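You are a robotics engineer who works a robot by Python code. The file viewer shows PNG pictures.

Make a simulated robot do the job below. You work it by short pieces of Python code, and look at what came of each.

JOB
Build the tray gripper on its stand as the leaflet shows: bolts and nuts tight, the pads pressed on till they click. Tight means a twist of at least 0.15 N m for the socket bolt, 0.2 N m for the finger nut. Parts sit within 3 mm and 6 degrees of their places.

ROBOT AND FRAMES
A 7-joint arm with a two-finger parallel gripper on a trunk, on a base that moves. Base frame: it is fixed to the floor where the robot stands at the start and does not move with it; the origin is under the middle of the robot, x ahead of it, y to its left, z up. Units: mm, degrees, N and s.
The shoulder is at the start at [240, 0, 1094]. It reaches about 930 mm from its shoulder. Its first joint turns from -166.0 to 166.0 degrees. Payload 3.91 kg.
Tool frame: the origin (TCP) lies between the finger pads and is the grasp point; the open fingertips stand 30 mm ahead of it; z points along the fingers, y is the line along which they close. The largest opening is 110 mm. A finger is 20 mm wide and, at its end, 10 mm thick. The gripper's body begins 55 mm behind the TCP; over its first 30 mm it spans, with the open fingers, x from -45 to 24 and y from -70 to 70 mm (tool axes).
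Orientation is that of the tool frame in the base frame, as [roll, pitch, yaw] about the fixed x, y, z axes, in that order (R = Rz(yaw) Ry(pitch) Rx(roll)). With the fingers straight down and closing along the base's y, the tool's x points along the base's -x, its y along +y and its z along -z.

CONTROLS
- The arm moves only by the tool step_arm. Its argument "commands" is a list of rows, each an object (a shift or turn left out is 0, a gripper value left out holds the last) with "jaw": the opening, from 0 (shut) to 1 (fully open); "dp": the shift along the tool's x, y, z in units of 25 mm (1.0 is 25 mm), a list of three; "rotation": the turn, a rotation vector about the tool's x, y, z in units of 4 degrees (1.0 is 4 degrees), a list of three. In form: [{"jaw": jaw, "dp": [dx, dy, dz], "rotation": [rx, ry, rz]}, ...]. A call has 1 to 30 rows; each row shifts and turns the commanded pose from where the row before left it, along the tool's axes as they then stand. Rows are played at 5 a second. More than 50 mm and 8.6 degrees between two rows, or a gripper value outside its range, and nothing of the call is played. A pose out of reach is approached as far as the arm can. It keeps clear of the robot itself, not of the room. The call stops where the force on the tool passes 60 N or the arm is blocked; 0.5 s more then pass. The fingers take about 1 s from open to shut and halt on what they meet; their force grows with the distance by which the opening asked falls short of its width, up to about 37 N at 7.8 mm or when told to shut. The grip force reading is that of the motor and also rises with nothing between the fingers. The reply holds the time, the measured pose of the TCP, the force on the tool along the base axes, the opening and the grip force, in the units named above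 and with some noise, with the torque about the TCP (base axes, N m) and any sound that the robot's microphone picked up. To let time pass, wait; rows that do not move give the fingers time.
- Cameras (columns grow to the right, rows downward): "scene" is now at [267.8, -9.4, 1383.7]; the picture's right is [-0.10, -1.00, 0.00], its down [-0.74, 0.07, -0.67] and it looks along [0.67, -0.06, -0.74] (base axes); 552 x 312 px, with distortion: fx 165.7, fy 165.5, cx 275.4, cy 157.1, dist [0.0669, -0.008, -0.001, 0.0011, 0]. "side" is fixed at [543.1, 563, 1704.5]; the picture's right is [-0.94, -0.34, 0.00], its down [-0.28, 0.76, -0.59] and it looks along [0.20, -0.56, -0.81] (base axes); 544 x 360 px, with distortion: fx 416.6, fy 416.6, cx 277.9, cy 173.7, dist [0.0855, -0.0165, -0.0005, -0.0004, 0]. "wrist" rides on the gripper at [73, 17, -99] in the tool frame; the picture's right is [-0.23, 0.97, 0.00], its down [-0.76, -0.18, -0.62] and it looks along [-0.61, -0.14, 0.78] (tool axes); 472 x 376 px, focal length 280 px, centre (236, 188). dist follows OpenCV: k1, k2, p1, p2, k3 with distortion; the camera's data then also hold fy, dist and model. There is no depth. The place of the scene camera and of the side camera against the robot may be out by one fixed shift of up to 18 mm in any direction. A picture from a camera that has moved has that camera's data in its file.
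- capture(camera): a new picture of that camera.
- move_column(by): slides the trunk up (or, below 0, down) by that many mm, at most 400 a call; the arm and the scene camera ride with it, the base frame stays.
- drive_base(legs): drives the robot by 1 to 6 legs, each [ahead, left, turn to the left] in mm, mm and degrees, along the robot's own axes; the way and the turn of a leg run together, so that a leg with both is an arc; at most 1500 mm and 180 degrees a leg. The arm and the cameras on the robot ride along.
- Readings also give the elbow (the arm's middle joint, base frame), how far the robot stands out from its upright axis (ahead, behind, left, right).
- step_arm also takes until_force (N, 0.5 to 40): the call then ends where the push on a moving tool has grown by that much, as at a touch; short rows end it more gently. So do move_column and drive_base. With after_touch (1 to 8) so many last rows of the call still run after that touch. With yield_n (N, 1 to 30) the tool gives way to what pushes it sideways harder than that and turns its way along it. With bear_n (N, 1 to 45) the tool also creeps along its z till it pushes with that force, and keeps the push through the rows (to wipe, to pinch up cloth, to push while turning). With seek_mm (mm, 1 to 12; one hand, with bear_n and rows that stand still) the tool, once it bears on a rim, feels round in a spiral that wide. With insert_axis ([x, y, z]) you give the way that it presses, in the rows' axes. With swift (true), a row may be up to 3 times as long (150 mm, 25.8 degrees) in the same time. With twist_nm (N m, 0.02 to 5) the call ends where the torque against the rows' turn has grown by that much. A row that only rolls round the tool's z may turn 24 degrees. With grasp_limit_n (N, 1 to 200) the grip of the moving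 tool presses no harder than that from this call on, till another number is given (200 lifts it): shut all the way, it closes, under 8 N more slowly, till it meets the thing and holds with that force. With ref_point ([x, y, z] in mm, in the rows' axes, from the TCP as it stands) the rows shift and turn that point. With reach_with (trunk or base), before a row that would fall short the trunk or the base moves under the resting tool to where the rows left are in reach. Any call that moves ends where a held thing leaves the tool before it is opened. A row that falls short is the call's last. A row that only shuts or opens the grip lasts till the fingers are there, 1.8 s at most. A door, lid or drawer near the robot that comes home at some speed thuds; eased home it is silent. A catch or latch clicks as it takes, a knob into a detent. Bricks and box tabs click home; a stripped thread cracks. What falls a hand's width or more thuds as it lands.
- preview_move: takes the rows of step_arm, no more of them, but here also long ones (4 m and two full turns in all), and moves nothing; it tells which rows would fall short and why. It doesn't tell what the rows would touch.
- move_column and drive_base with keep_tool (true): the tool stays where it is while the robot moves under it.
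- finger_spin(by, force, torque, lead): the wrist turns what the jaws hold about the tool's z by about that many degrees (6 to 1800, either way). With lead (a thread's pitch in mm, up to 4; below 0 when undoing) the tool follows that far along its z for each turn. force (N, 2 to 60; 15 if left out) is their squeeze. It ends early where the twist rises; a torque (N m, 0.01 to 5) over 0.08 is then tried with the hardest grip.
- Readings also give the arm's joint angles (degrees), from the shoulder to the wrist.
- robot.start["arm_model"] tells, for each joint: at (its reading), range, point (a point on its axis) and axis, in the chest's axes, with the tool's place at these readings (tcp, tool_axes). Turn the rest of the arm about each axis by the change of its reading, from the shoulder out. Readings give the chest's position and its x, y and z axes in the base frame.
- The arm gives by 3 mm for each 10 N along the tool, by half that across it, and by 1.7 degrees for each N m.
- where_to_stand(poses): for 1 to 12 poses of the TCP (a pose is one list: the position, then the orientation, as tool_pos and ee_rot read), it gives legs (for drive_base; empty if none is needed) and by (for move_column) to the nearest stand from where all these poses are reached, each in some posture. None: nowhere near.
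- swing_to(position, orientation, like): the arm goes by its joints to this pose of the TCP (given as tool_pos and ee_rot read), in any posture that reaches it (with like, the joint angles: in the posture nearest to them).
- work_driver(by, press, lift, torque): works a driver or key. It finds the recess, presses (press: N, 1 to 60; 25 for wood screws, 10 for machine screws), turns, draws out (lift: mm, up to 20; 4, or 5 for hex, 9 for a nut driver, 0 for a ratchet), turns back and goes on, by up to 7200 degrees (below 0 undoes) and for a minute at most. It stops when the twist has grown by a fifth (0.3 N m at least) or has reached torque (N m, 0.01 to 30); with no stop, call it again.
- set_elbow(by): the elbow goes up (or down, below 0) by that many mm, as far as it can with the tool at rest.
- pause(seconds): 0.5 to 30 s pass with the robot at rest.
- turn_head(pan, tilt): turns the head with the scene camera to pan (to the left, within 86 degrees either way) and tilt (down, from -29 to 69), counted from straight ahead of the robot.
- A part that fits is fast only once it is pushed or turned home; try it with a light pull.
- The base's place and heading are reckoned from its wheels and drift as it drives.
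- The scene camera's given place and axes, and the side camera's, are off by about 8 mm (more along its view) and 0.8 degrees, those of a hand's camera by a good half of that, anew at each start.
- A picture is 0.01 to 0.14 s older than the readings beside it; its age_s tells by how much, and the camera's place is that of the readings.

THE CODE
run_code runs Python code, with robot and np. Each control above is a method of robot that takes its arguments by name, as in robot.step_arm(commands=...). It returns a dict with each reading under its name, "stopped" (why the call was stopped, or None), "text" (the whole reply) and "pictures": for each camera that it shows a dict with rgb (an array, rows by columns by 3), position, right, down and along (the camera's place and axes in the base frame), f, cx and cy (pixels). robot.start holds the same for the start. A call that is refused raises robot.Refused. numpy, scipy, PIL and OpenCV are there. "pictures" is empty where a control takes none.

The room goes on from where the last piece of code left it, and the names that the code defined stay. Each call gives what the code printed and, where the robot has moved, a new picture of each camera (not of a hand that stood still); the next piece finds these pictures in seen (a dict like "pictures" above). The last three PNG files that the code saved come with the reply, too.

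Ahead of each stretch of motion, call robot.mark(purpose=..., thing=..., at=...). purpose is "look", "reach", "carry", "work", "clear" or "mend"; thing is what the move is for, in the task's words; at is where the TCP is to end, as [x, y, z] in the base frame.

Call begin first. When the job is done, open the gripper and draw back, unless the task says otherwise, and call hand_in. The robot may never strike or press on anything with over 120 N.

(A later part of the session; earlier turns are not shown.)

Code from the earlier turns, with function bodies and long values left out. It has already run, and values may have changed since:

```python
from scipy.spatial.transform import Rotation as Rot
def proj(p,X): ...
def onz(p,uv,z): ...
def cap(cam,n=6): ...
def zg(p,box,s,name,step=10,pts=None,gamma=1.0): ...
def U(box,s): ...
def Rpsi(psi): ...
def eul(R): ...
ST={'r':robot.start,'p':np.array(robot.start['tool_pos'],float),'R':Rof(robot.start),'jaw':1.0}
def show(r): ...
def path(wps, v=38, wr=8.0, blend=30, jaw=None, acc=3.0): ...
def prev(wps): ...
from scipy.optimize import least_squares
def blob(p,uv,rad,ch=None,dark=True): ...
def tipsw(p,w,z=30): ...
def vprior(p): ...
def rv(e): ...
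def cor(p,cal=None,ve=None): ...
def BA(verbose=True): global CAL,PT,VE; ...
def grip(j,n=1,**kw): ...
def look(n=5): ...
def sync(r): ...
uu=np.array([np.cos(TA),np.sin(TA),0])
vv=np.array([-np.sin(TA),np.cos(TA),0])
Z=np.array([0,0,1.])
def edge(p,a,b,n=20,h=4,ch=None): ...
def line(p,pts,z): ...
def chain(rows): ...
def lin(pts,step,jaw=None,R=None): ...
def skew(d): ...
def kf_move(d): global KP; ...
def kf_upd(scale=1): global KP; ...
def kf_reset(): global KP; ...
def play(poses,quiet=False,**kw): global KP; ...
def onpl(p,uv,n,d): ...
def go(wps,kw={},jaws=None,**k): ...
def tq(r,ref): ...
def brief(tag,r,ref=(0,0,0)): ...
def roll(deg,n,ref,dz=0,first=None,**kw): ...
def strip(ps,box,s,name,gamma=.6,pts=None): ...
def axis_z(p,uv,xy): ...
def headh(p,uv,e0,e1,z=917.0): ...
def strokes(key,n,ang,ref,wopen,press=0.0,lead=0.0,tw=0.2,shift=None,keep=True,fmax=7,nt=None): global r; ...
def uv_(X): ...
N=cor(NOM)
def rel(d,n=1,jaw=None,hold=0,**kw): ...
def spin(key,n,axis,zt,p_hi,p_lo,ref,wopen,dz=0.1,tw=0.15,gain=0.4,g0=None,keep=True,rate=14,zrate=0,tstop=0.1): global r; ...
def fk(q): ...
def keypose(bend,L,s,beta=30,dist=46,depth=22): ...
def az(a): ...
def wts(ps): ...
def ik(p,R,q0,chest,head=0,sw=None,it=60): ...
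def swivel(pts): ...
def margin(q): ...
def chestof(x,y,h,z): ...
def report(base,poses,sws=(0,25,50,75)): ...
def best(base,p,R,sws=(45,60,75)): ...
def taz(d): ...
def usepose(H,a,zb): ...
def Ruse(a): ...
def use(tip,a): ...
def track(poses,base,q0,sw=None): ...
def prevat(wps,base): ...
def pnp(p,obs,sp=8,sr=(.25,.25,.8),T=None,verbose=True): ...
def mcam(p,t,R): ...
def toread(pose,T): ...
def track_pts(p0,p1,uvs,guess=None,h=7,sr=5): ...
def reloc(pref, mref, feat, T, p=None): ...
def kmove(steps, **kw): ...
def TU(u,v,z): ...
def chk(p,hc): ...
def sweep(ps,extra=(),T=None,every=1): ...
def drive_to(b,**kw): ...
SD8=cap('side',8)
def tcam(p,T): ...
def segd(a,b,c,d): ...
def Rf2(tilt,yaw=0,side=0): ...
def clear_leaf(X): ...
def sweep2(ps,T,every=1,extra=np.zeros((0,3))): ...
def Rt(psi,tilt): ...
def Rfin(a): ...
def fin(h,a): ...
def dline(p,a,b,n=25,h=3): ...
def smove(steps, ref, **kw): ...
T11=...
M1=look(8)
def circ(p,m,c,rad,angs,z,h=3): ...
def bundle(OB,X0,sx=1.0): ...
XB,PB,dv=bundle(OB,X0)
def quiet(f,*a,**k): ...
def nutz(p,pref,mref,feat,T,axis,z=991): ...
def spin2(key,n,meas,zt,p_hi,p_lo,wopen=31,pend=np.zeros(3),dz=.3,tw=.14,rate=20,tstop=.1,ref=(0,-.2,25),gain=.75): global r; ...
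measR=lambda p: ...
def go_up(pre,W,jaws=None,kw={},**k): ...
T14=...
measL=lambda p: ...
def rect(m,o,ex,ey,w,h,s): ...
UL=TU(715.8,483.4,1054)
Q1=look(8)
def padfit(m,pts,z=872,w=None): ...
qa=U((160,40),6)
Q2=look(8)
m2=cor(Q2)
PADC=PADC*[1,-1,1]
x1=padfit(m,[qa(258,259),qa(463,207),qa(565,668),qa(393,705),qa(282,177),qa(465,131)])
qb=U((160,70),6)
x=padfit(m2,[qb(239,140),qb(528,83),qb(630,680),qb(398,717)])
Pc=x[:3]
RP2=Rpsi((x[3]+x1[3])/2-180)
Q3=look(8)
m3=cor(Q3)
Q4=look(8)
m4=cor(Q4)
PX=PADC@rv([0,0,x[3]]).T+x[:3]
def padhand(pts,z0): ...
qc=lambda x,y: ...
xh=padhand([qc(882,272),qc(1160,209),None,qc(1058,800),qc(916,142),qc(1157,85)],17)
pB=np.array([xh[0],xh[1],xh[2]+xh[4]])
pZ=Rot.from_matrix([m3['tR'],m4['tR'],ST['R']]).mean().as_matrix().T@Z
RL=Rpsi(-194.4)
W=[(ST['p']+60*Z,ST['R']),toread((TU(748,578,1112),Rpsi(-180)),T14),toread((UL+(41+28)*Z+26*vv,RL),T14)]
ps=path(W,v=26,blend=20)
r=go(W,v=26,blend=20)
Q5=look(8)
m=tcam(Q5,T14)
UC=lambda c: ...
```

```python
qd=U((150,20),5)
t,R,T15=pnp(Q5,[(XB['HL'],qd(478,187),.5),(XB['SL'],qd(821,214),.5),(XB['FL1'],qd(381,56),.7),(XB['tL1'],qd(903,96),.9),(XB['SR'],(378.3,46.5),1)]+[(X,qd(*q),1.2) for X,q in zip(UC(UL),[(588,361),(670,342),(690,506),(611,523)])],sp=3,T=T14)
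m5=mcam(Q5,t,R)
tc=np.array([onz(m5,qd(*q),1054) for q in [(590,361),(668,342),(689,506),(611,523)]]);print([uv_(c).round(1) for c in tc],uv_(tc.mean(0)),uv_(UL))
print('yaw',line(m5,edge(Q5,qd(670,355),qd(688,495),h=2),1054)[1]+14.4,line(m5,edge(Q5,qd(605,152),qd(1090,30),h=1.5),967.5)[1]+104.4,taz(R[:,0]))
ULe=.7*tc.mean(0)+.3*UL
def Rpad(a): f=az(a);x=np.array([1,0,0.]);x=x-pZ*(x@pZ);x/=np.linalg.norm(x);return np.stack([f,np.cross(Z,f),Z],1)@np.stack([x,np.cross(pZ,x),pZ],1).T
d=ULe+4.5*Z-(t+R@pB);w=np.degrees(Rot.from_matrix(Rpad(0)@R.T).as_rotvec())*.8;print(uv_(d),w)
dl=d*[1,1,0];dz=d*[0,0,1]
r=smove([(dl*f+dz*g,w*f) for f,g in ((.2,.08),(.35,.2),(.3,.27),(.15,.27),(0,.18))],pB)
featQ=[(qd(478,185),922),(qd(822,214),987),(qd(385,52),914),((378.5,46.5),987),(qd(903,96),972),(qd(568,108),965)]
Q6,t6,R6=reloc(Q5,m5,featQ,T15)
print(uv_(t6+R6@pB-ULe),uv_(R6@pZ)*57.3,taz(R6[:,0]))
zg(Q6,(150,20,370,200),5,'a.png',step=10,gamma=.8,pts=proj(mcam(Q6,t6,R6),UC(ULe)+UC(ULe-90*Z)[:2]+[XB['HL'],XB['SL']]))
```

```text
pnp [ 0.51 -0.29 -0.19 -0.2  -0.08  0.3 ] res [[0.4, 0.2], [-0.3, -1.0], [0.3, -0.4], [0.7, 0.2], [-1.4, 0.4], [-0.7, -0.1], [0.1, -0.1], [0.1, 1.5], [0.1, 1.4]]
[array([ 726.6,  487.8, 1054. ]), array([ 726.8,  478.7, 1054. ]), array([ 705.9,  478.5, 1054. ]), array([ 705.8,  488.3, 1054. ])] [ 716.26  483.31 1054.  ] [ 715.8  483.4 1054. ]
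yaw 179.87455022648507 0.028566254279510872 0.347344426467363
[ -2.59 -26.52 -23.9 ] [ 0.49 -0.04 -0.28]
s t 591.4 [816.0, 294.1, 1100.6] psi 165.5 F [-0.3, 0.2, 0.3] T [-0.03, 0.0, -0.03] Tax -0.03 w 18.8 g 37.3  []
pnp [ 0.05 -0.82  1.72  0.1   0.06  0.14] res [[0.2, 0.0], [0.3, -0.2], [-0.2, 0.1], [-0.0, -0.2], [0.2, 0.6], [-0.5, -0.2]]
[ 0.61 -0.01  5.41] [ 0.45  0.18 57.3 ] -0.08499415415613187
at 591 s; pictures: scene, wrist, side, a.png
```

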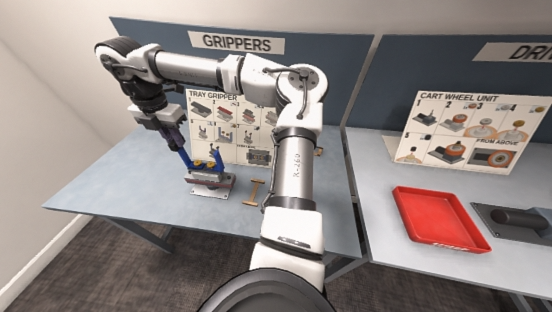

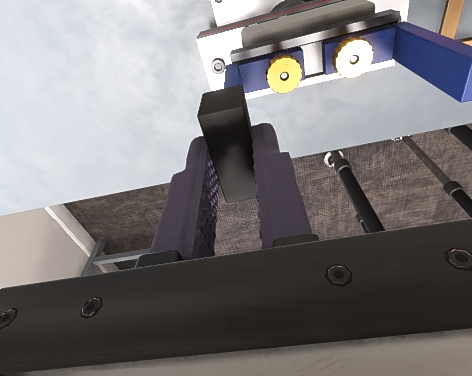

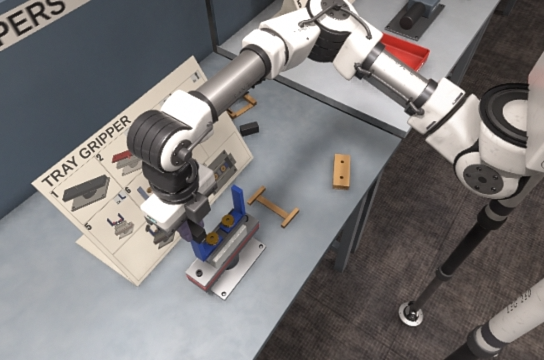

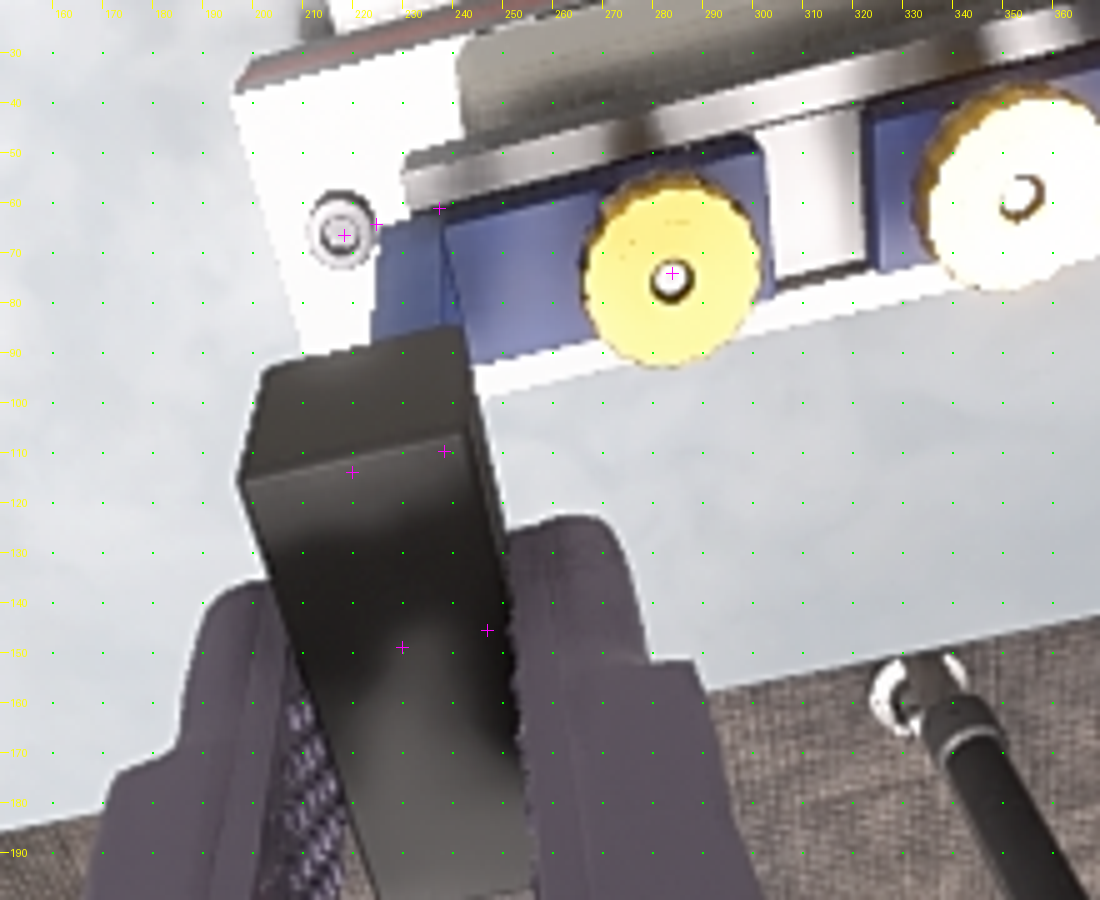

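```python
m6p=mcam(Q6,t6,R6)
featQ6=[(qd(341,232),922),(qd(672,278),987),(qd(236,92),914),(qd(1021,197),987),(qd(757,143),972),(qd(408,162),965)]
robot.mark(purpose='work',thing='press the left pad onto its finger',at=(ST['p']-22*Z).round().tolist())
r=smove([(-1*Z-.25*uu,0)]*2+[(-1*Z,0)]*24,pB,until_force=4)
Q7,t7,R7=reloc(Q6,m6p,featQ6,T15)
print(uv_(t7+R7@pB-ULe),uv_(R7@pZ)*57.3,taz(R7[:,0]))
zg(Q7,(150,20,370,200),5,'a.png',step=10,gamma=.8,pts=proj(mcam(Q7,t7,R7),UC(ULe)+UC(ULe-90*Z)[:2]+[XB['HL'],XB['SL']]))
```

```text
s t 596.0 [814.2, 293.9, 1084.0] psi 165.8 F [-3.1, -0.2, -0.7] T [0.0, 0.07, -0.02] Tax -0.02 w 18.8 g 36.9 stopped in row 20: the force on the tool changed by as much as was asked; the commanded pose now lies on the row's line, as far along as the tool got []
pnp [ 0.75  0.45 -0.29  0.13 -0.08  0.04] res [[-0.3, 0.1], [-0.0, -0.2], [0.1, -0.2], [0.0, -0.2], [0.0, 0.3], [0.1, 0.2]]
[ -0.53   0.33 -13.15] [ 0.59  0.26 57.3 ] 0.020250166767399536
at 596 s; pictures: scene, wrist, side, a.png
```

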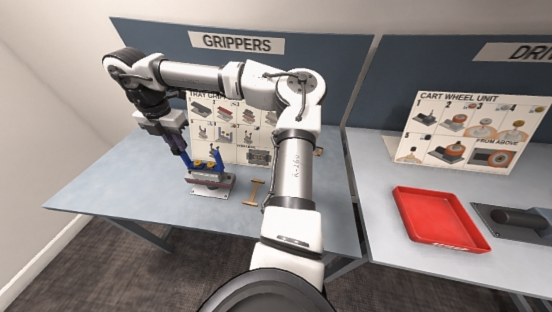

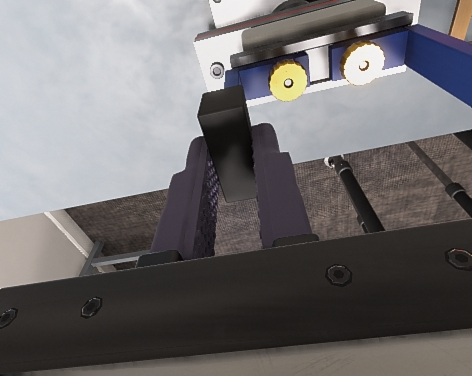

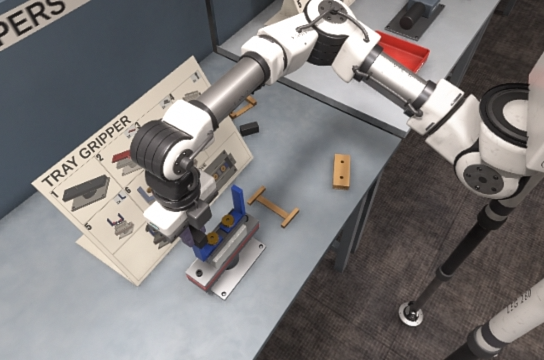

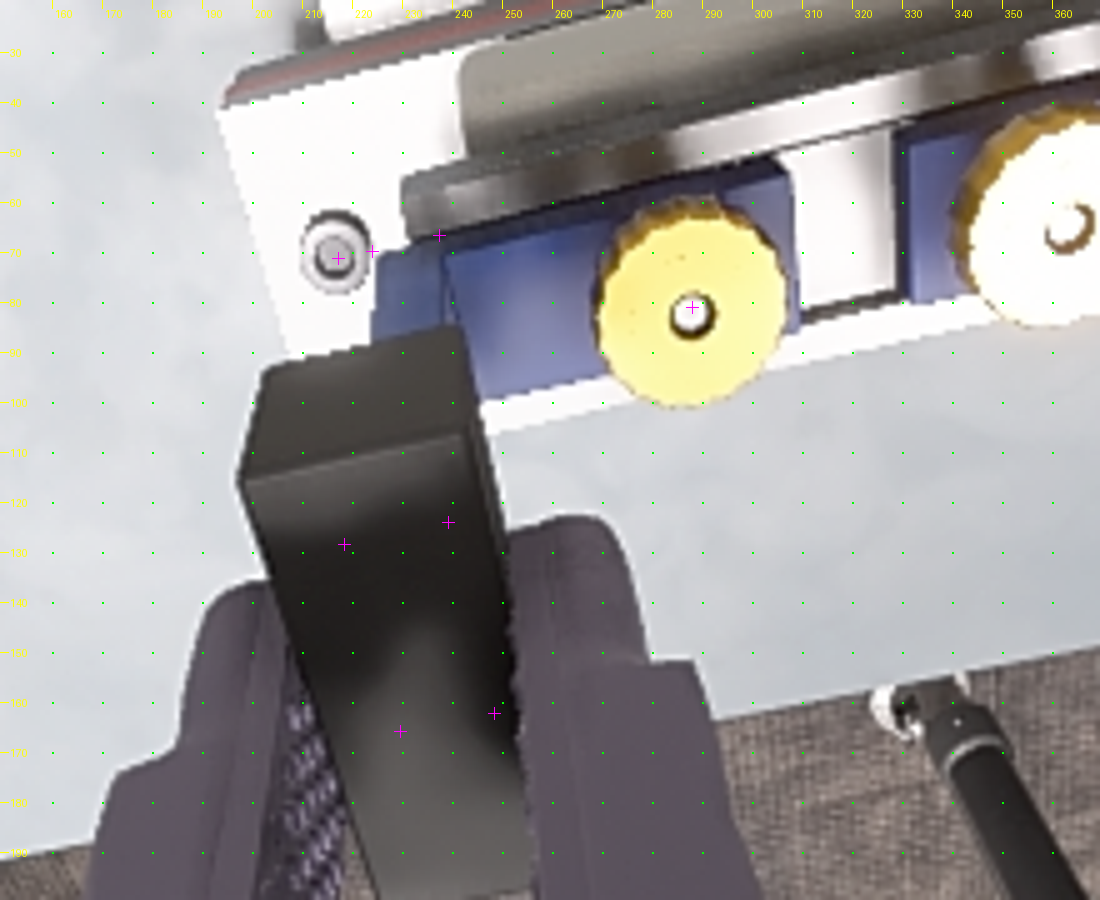

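```python
r=smove([(np.array([-.4,0,-.8]),0)]+[(-.8*Z,0)]*15,pB,until_force=22)
print(r['text'])
Q8,t8,R8=reloc(Q6,m6p,featQ6,T15)
print(uv_(t8+R8@pB-ULe),uv_(R8@pZ)*57.3,taz(R8[:,0]))
strip([Q7,Q8],(170,40,330,220),4,'a.png',gamma=.7)
```

```text
s t 599.5 [813.2, 293.4, 1078.6] psi 165.7 F [-0.4, -4.8, 14.5] T [-0.17, -0.04, 0.03] Tax 0.04 w 18.8 g 37.0  ['heard: snap']
t: 599.5
tool_pos: [813.2, 293.4, 1078.6]
ee_rot: [180.0, -0.1, -14.3]
contact_force: [-0.4, -4.8, 14.5]
ft_torque: [-0.17, -0.04, 0.03]
width: 18.8
grip_force: 37.0
joint angles: [20.3, 107.6, -87.9, 96.5, -72.3, 90.1, 91.8]
elbow: [702.5, -49.2, 1274.2]
joints allow a turn about the tool's z of: [80.0, -260.0]
trunk travel left (down, up): [-677.0, 5.0]
robot x, y, heading: [128.1, 29.9, 1.0]
stands out: [782.0, 340.0, 340.0, 340.0]
chest position: [268.1, 30.0, 1161.9]
chest axes: [[0.9999, 0.0145, 0.0012], [-0.0145, 0.9999, 0.0009], [-0.0012, -0.0009, 1.0]]
head pan, tilt: [-5.5, 47.7]
heard: snap
pnp [ 0.97  0.62  0.22  0.21 -0.03  0.08] res [[-0.1, 0.2], [-0.2, -0.1], [-0.2, -0.0], [0.0, -0.2], [0.2, 0.2], [0.3, -0.0]]
[ -0.84  -0.15 -18.64] [-0.2   0.29 57.3 ] -0.004673438686557136
at 600 s; pictures: scene, wrist, side, a.png
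```

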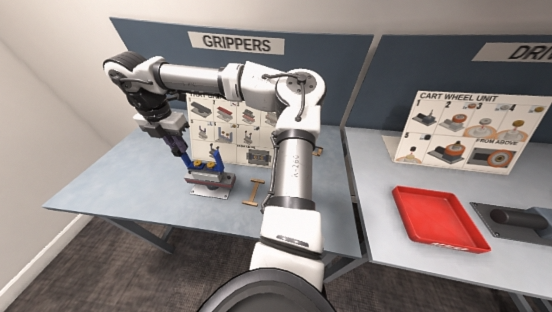

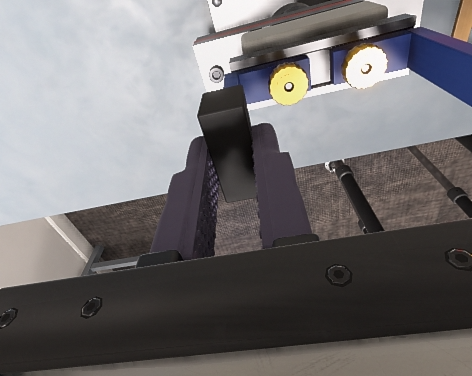

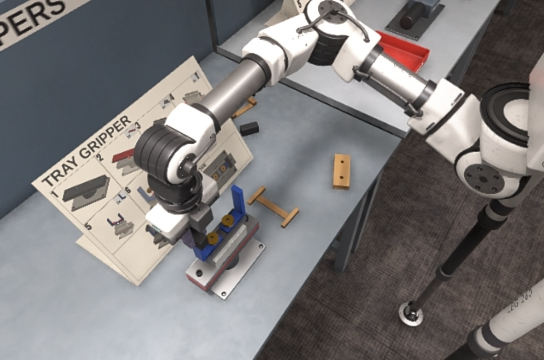

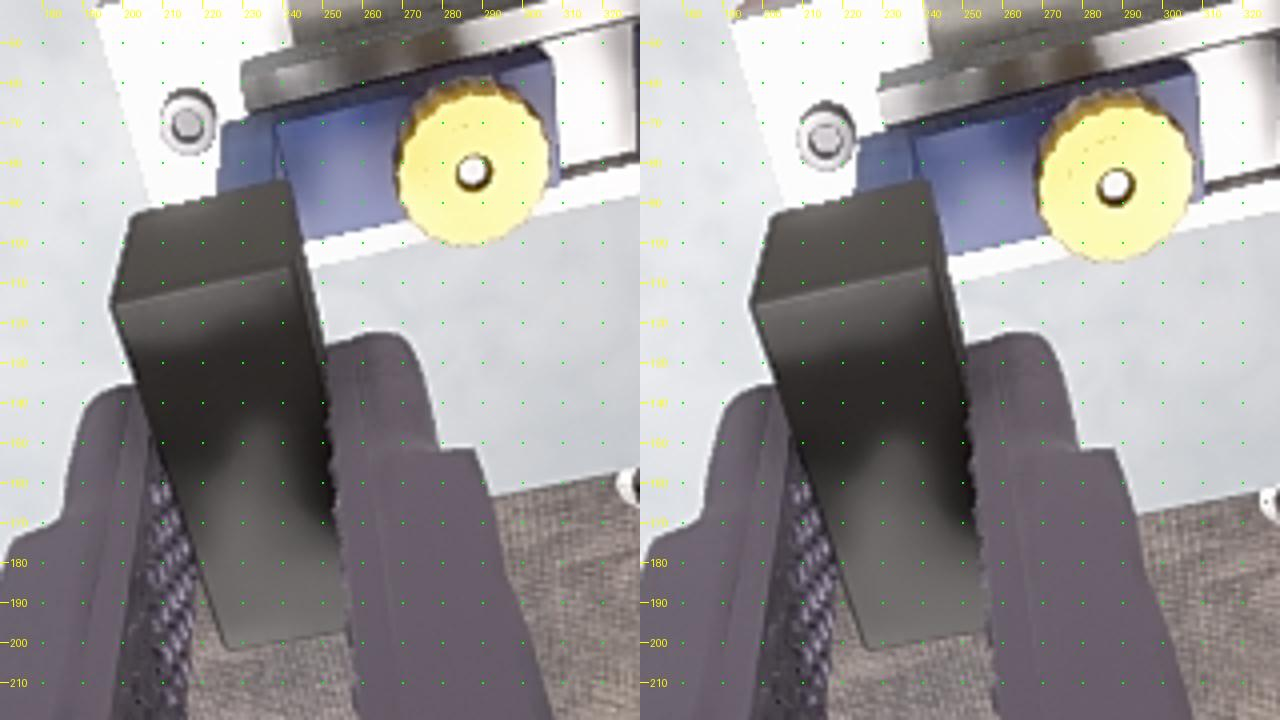

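```python
robot.mark(purpose='work',thing='check the left pad with a light pull',at=(ST['p']+1*Z).round().tolist())
r=smove([(2*Z+np.array([0,-.2,0]),0)]*3+[(1*Z,0)]*3+[(0*Z,0)]*2,pB)
Q9,t9,R9=reloc(Q6,m6p,featQ6,T15)
print(uv_(t9+R9@pB-ULe),uv_(R9@pZ)*57.3,taz(R9[:,0]))
strip([Q8,Q9],(170,40,330,220),4,'a.png',gamma=.7)
```

```text
s t 601.4 [813.3, 293.3, 1078.6] psi 165.7 F [-2.0, 0.1, -4.9] T [-0.12, -0.26, -0.03] Tax -0.03 w 18.8 g 37.0  ['mean force: [-0.72, -0.55, -3.44]']
pnp [ 0.97  0.69  0.45  0.21 -0.06  0.07] res [[-0.2, -0.0], [-0.2, -0.2], [-0.1, 0.0], [0.0, -0.2], [0.2, 0.3], [0.2, 0.1]]
[ -0.78  -0.11 -18.44] [-0.13  0.26 57.3 ] 0.011033585444636259
at 601 s; pictures: scene, wrist, side, a.png
```

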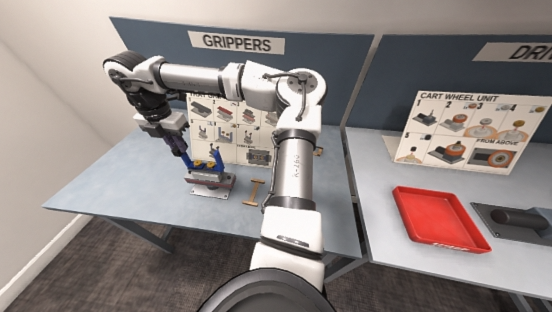

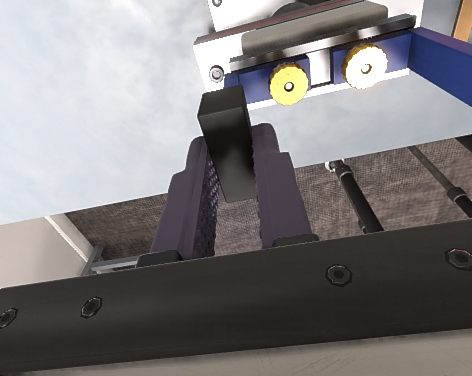

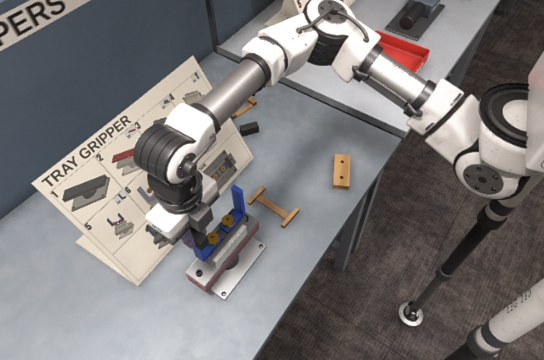

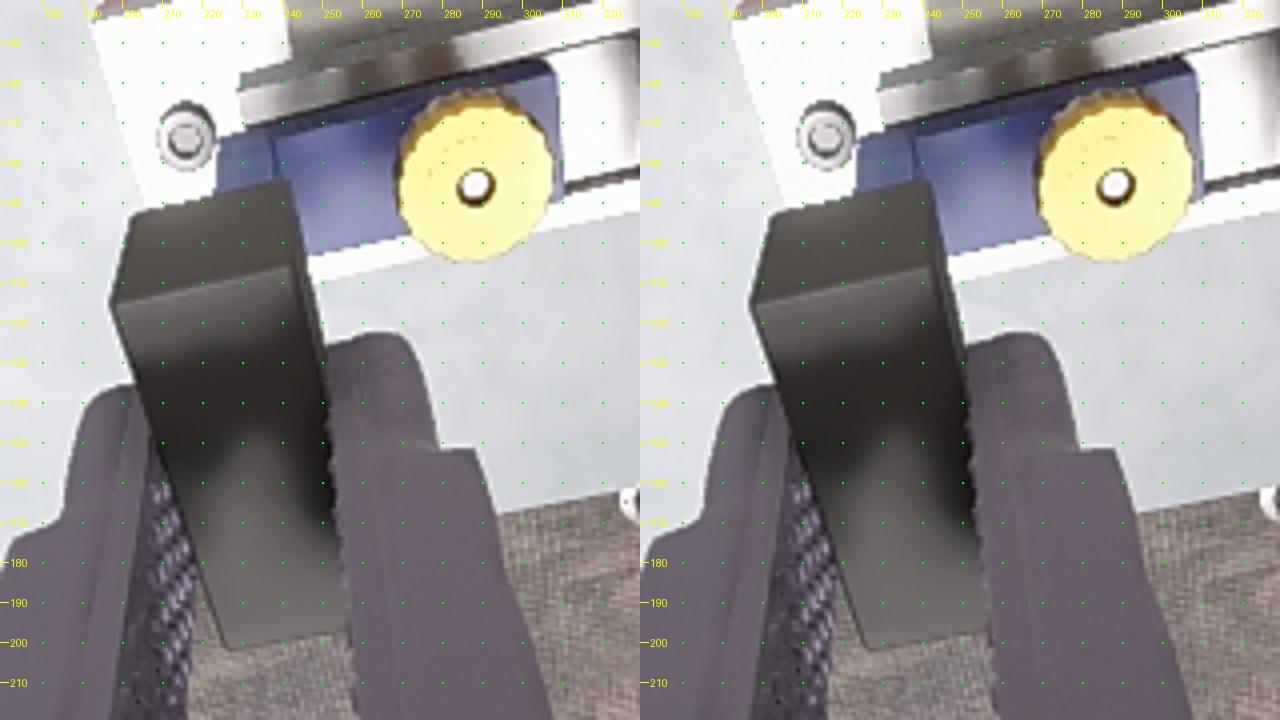

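```python
robot.mark(purpose='clear',thing='left pad',at=(ST['p']+35*Z).round().tolist())
r=grip(36/110);kf_reset();Q10=look(8)
mM=cor(M1);pm=U((280,0),7)
c3=[onz(mM,pm(*q),871.3) for q in [(134,224),(190,513),(947,246)]];print(c3)
P1=(c3[0]+c3[2])/2;a1=np.degrees(np.arctan2(*(c3[2]-c3[1])[[1,0]]));print(P1,a1,uv_(T11[0]@P1+T11[1]))
RP1=Rt(a1-180,-25);print(uv_(RP1[:,2]),uv_(RP1[:,0]))
GP1=P1-8*Z-23*RP1[:,2]
W=[(ST['p']+36*Z,ST['R']),toread((TU(728,300,1116),Rt(-175,-10)),T14),toread((TU(800,75,1030),RP1),T11),(GP1-52*RP1[:,2],RP1)]
ps=path(W+[(GP1,RP1)],v=28,blend=14);sweep2(ps,T11,2);prev(W+[(GP1,RP1)])
qn=np.array(r['joint angles'])
for o in track(W+[(GP1,RP1)],(128.1,29.9,1.0,1162),qn): print(o[0].round(0),uv_(o[2][3]).round(0))
strip([Q9,Q10],(170,40,330,220),4,'a.png',gamma=.7)
SDa=cap('side',6);strip([SD8,SDa],(215,80,295,150),7,'b.png',gamma=.8)
```

```text
t 602.6 pos [813.3, 293.2, 1078.6] rot [-179.9, 0.0, -14.3] psi 165.7 F [-0.4, -0.3, 0.0] T [-0.01, 0.03, -0.02] w 36.2 g 0.2 stopped None
  j [20.5, 107.7, -87.8, 96.8, -72.2, 89.9, 91.8] elbow [706.4, -51.0, 1273.5] chest [268.1, 29.9, 1162.3]
  > mean force: [-0.06, -0.06, 0.81]
  > joints allow a turn about the tool's z of: [80.0, -260.0]
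  > heard: pop
[array([ 881.25, -145.27,  871.3 ]), array([ 893.92, -159.73,  871.3 ]), array([ 931.53, -126.88,  871.3 ])]
[ 906.39 -136.08  871.3 ] 41.1387292604391 [908.43  89.56 870.7 ]
[ 0.24  0.35 -0.91] [0.51 0.75 0.42]
[ 713.  483. 1086.] leaf 178 wall 401 zmin 1054
[ 715.  465. 1113.] leaf 190 wall 399 zmin 1081
[ 720.  410. 1114.] leaf 190 wall 396 zmin 1082
[ 725.  355. 1115.] leaf 191 wall 393 zmin 1083
[ 730.  301. 1115.] leaf 191 wall 391 zmin 1083
[ 745.  252. 1098.] leaf 173 wall 380 zmin 1066
[ 760.  203. 1079.] leaf 147 wall 371 zmin 1048
[ 776.  153. 1060.] leaf 123 wall 362 zmin 1029
[ 791.  104. 1041.] leaf 114 wall 354 zmin 1011
[ 815.   73. 1014.] leaf 106 wall 335 zmin 985
[852.  69. 973.] leaf 78 wall 298 zmin 944
[887.  65. 932.] leaf 53 wall 263 zmin 903
[901.  78. 892.] leaf 29 wall 249 zmin 863
[903.  82. 884.] leaf 27 wall 247 zmin 854
every row is in reach
[ 21. 110. -85.  95. -70.  93.  91.] [ 686.  126. 1289.]
[ 54. 108. -74. 120. -76.  90.  65.] [ 633.  -63. 1281.]
[ 89.  83. -77. 119. -85.  80. -12.] [ 480. -210. 1124.]
[ 80.  77. -85. 100. -93.  73. -22.] [ 529. -178. 1082.]
[ 77.  73. -89.  97. -97.  70. -22.] [ 542. -163. 1060.]
at 603 s; pictures: scene, wrist, side, a.png, b.png
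```

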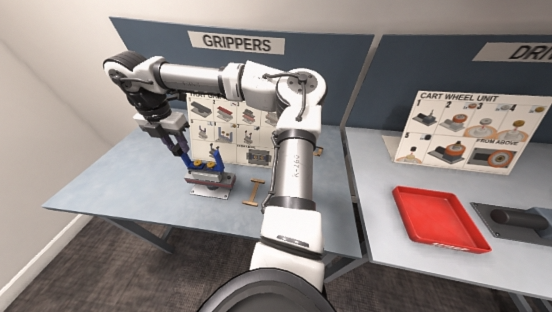

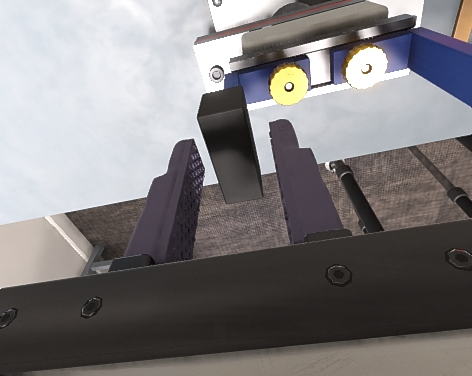

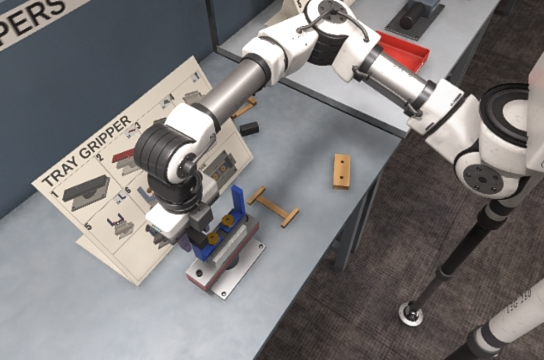

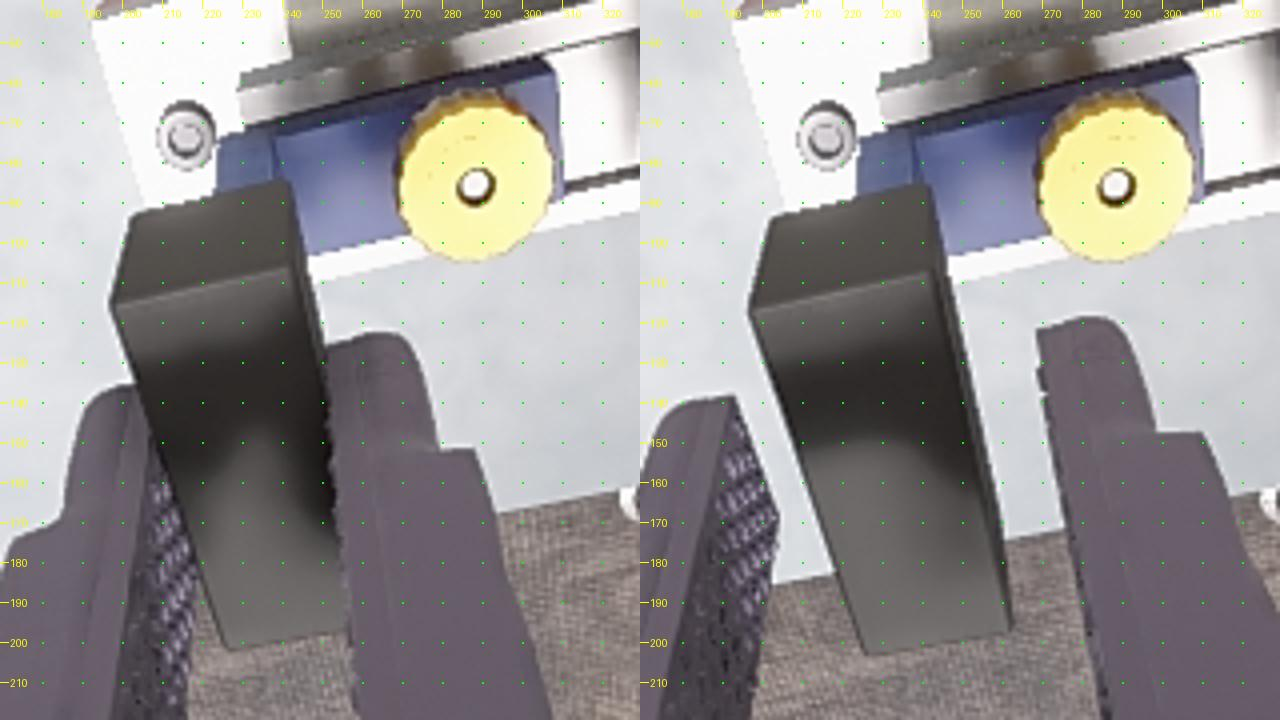

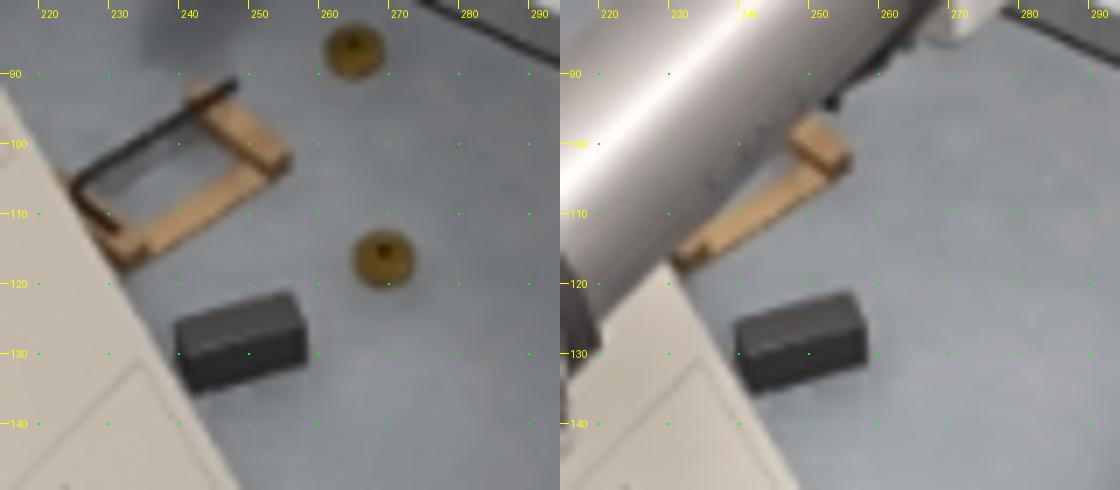

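```python
robot.mark(purpose='mend',thing='left pad, freed by the pull: lift it clear',at=(ST['p']+24*Z).round().tolist())
r=grip(0,2);print([l for l in r['text'].split('\n') if 'heard' in l])
Q11=look(6)
r=smove([(1*Z,0)]*5+[(0*Z,0)]*2,pB)
Q12,t9,R9=reloc(Q6,m6p,featQ6,T15)
print(uv_(t9+R9@pB-ULe),uv_(R9@pZ)*57.3,taz(R9[:,0]))
strip([Q9,Q11,Q12],(170,40,330,220),3,'a.png',gamma=.7)
```

```text
t 603.6 pos [813.4, 293.3, 1078.6] rot [-179.9, 0.0, -14.3] psi 165.7 F [-0.6, -1.4, 0.4] T [0.0, 0.02, 0.0] w 19.2 g 37.0 stopped None
  j [20.5, 107.7, -87.8, 96.8, -72.2, 89.9, 91.8] elbow [706.4, -51.0, 1273.5] chest [268.2, 29.9, 1162.3]
  > mean force: [0.07, -0.29, 0.04]
  > joints allow a turn about the tool's z of: [80.0, -260.0]
[]
s t 605.1 [813.5, 293.3, 1086.5] psi 165.7 F [-0.1, 0.8, -0.6] T [0.0, -0.03, 0.02] Tax 0.02 w 19.2 g 36.8  ['mean force: [0.37, 0.67, -0.95]']
pnp [ 0.69 -0.36 -0.2   0.08  0.01  0.04] res [[-0.2, 0.3], [-0.1, -0.1], [0.0, -0.1], [0.0, -0.2], [0.0, 0.2], [0.1, -0.0]]
[ -0.46  -0.31 -11.32] [ 0.03 -0.2  57.3 ] -0.08298198048539532
at 605 s; pictures: scene, wrist, side, a.png
```

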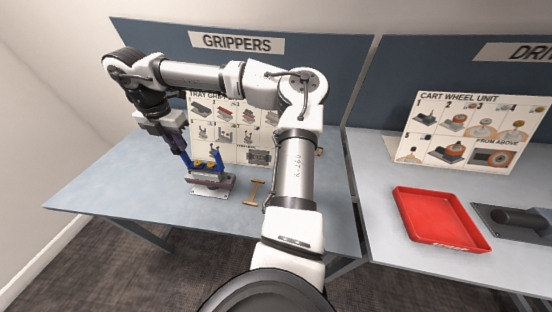

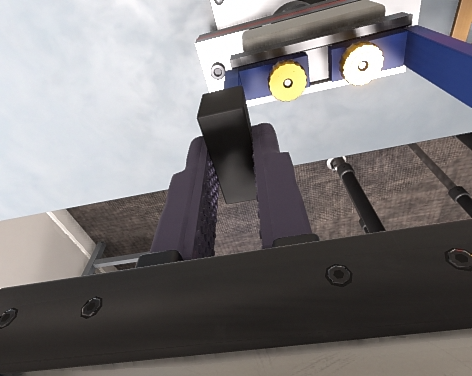

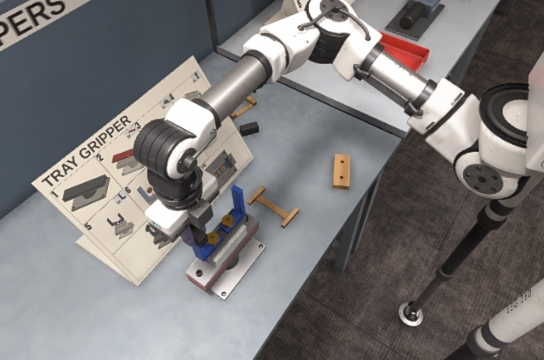

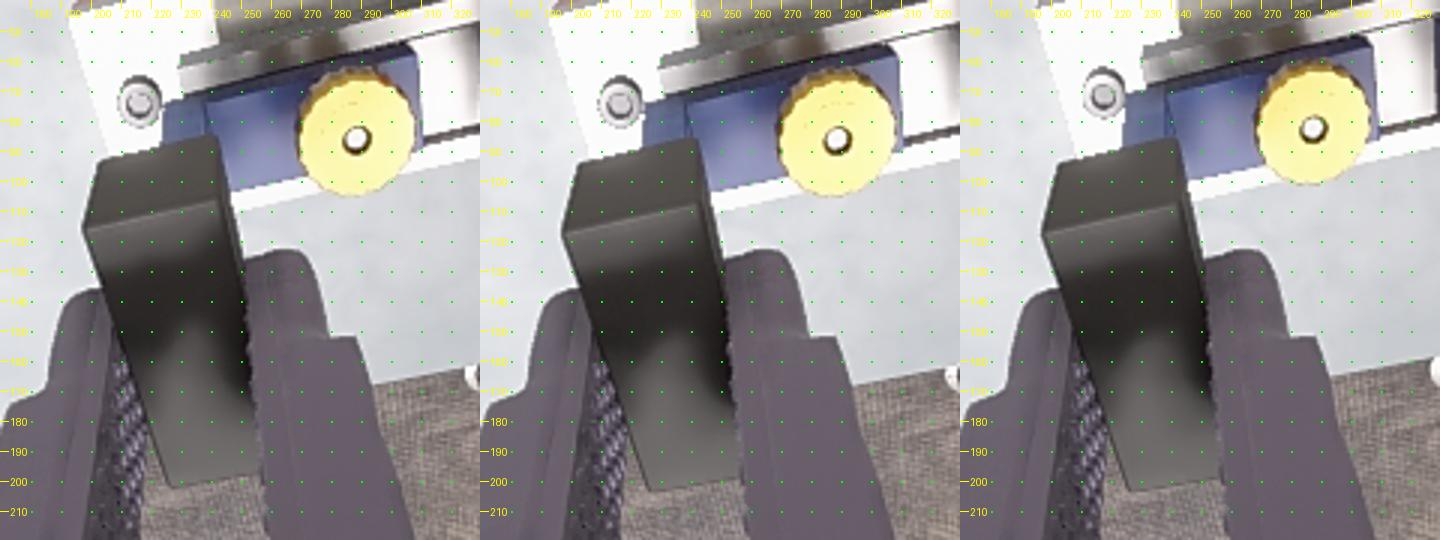

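```python
r=smove([(3*Z,0)]*5,pB)
Q13,t9,R9=reloc(Q6,m6p,featQ6,T15)
print(uv_(t9+R9@pB-ULe),uv_(R9@pZ)*57.3,taz(R9[:,0]))
strip([Q6,Q13],(170,70,290,220),6,'a.png',gamma=.6)
```

```text
s t 606.5 [814.0, 292.5, 1102.0] psi 165.6 F [0.2, -0.7, -0.9] T [0.01, 0.0, -0.02] Tax -0.02 w 19.2 g 36.5  []
pnp [ 0.01  0.32  0.19  0.15 -0.03  0.01] res [[-0.1, 0.1], [0.0, -0.0], [-0.2, 0.0], [0.1, 0.0], [-0.2, -0.0], [0.3, -0.1]]
[-0.27 -0.46  4.74] [-0.02 -0.26 57.3 ] -0.10153144918229139
at 607 s; pictures: scene, wrist, side, a.png
```

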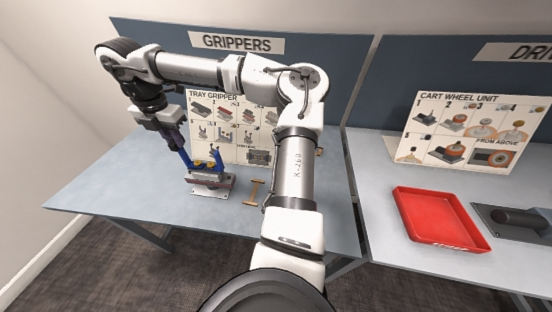

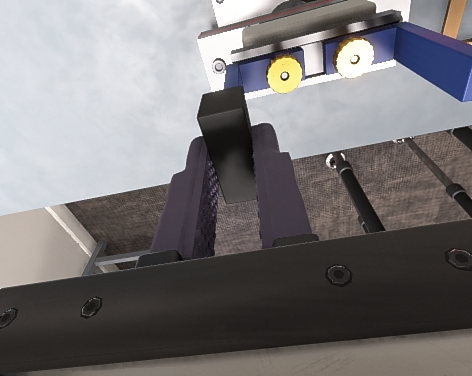

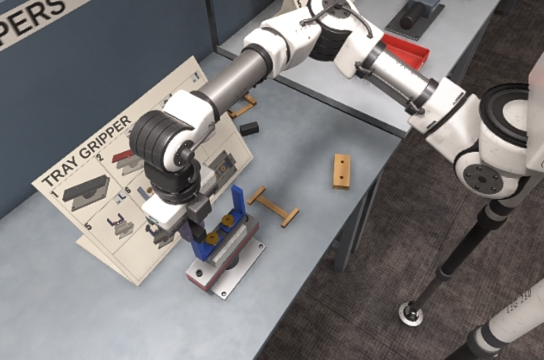

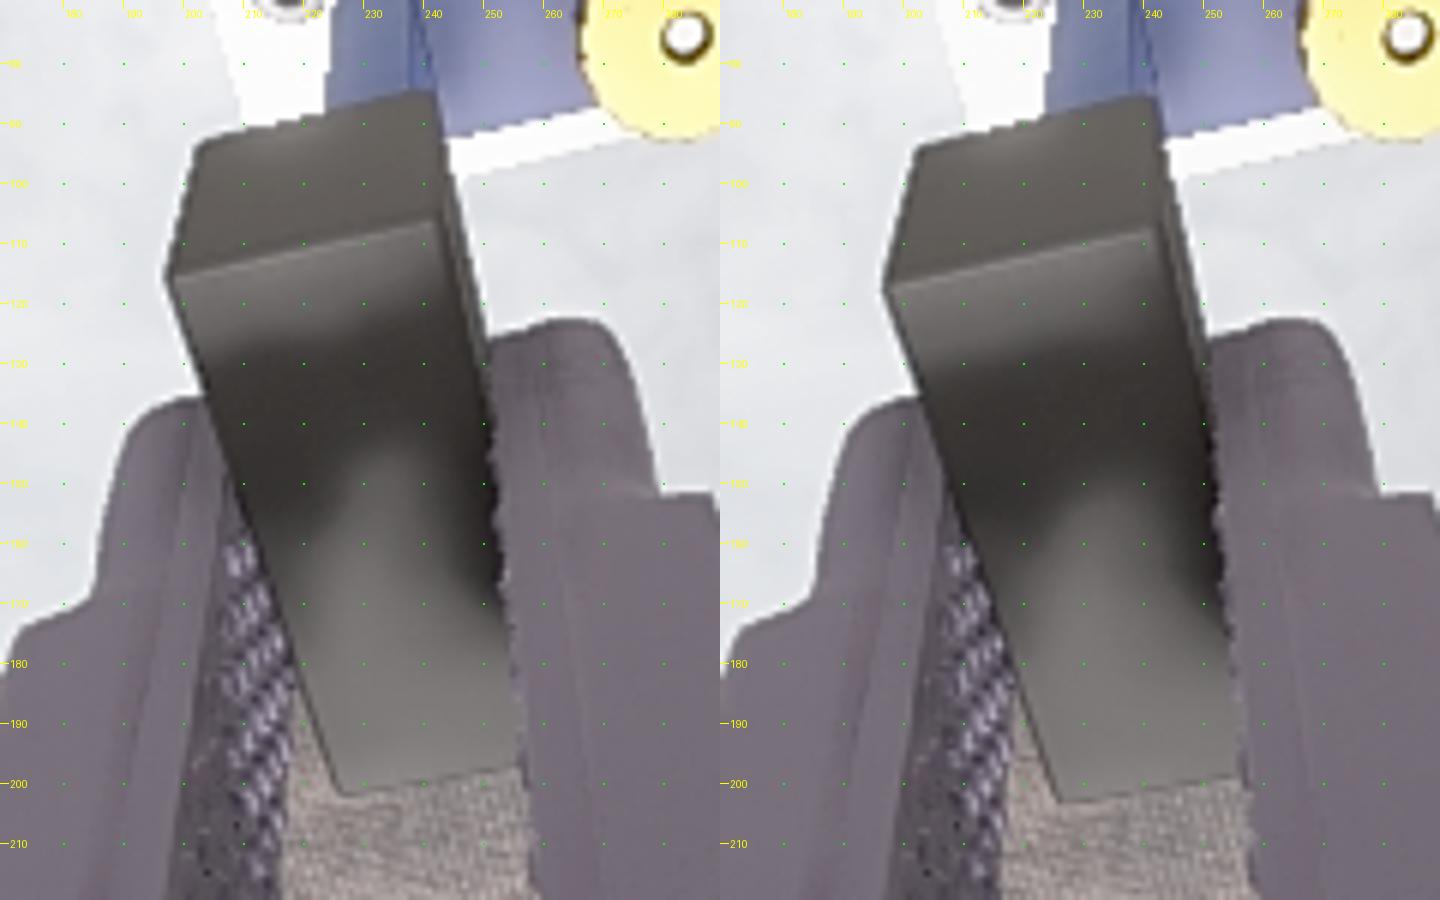

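```python
robot.mark(purpose='work',thing='press the left pad home again',at=(ST['p']-24*Z).round().tolist())
r=smove([(-1.5*Z-.15*uu+.2*vv,0)]*2+[(-1*Z,0)]*4+[(-2*Z,0)]*4+[(-1*Z,0)]*3,pB,until_force=5)
Q14,t9,R9=reloc(Q6,m6p,featQ6,T15);dep=uv_(t9+R9@pB-ULe);print(dep)
if dep[2]<-9:
    f=np.array(r['contact_force'])*[1,1,0]
    r=smove([(f*.12-1*Z,0)]+[(-1*Z,0)]*15+[(0*Z,0)]*2,pB,until_force=27)
    Q15,t9,R9=reloc(Q6,m6p,featQ6,T15);print(uv_(t9+R9@pB-ULe),uv_(R9@pZ)*57.3)
    strip([Q8,Q15],(170,40,330,220),4,'a.png',gamma=.7)
```

```text
s t 609.4 [814.0, 294.2, 1083.7] psi 165.6 F [0.4, 0.6, -0.6] T [-0.06, 0.02, -0.04] Tax -0.04 w 19.2 g 37.0  []
pnp [ 0.22 -0.46  0.17  0.25  0.01  0.08] res [[-0.1, 0.2], [-0.0, -0.1], [-0.3, 0.1], [0.0, -0.1], [-0.0, 0.1], [0.5, -0.1]]
[ -0.49   0.32 -13.87]
s t 613.1 [813.7, 293.7, 1076.7] psi 165.5 F [2.9, -3.1, 23.0] T [-0.27, 0.16, 0.02] Tax 0.03 w 19.2 g 36.7  ['mean force: [2.41, -2.52, 23.27]', 'heard: snap']
pnp [-0.33 -0.3   0.66  0.15  0.06  0.16] res [[-0.1, 0.2], [-0.2, -0.2], [-0.1, -0.1], [0.0, -0.3], [0.2, 0.4], [0.1, 0.2]]
[ -0.67   0.07 -19.77] [-0.16 -0.04 57.3 ]
at 613 s; pictures: scene, wrist, side, a.png
```

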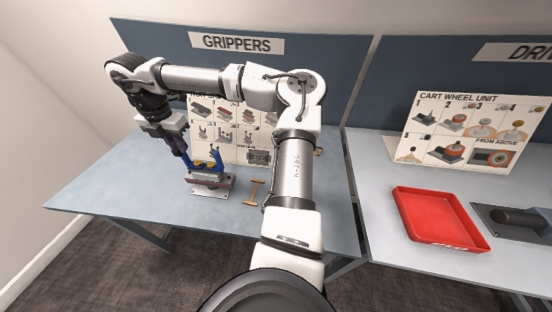

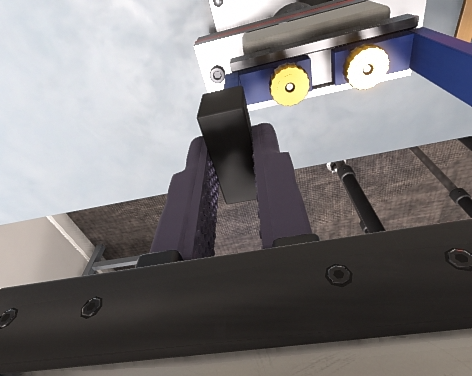

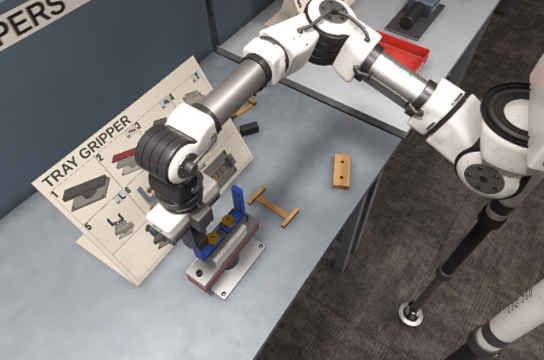

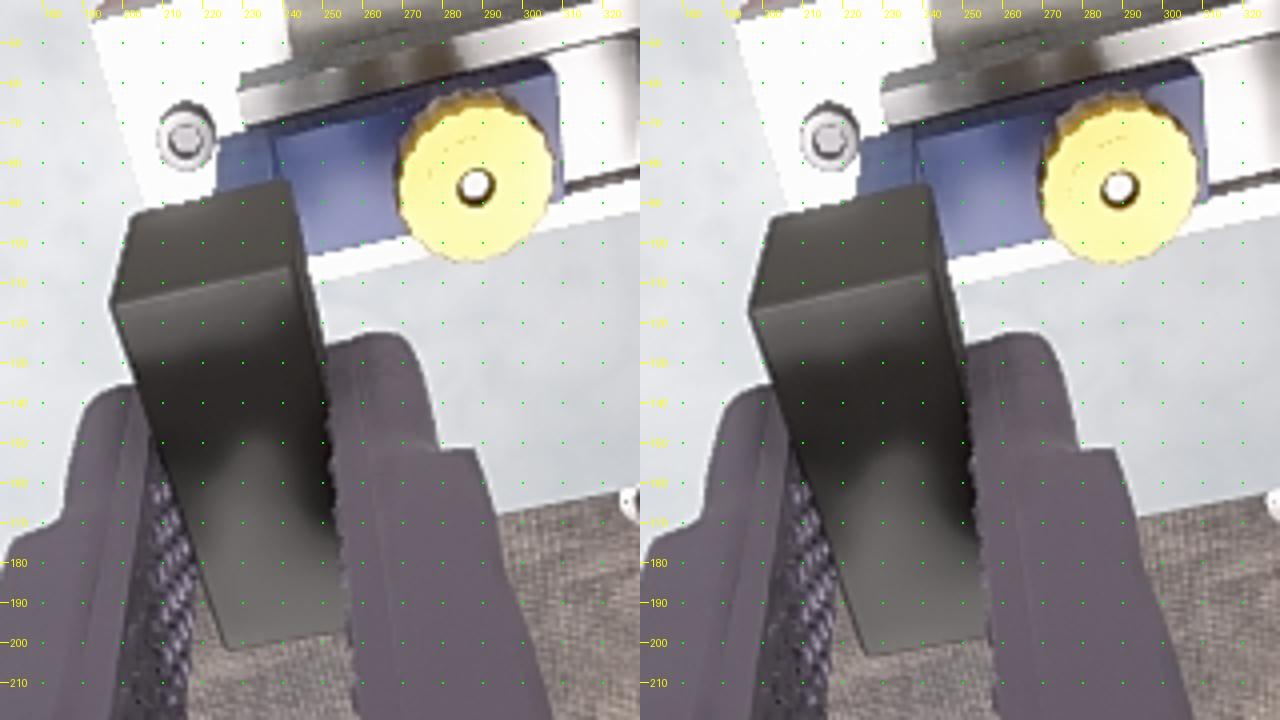

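```python
robot.mark(purpose='work',thing='check the left pad with a light pull',at=(ST['p']+1*Z).round().tolist())
r=smove([(2.5*Z,0)]*4+[(1*Z,0)]*2+[(0*Z,0)]*5,pB)
Q16,t9,R9=reloc(Q6,m6p,featQ6,T15)
print(uv_(t9+R9@pB-ULe),uv_(R9@pZ)*57.3,taz(R9[:,0]))
strip([Q15,Q16],(170,40,330,220),4,'a.png',gamma=.7)
```

```text
s t 615.4 [813.8, 293.7, 1076.8] psi 165.7 F [1.7, -1.5, -1.4] T [-0.1, -0.08, 0.03] Tax 0.03 w 19.2 g 36.8  ['mean force: [1.86, -1.83, -2.1]']
pnp [-0.52 -0.28  0.7   0.18  0.05  0.12] res [[-0.0, 0.1], [-0.1, -0.1], [-0.2, 0.0], [0.1, -0.2], [0.0, 0.2], [0.2, 0.0]]
[ -0.8    0.03 -19.67] [-0.19  0.01 57.3 ] -0.0470649127980351
at 615 s; pictures: scene, wrist, side, a.png
```

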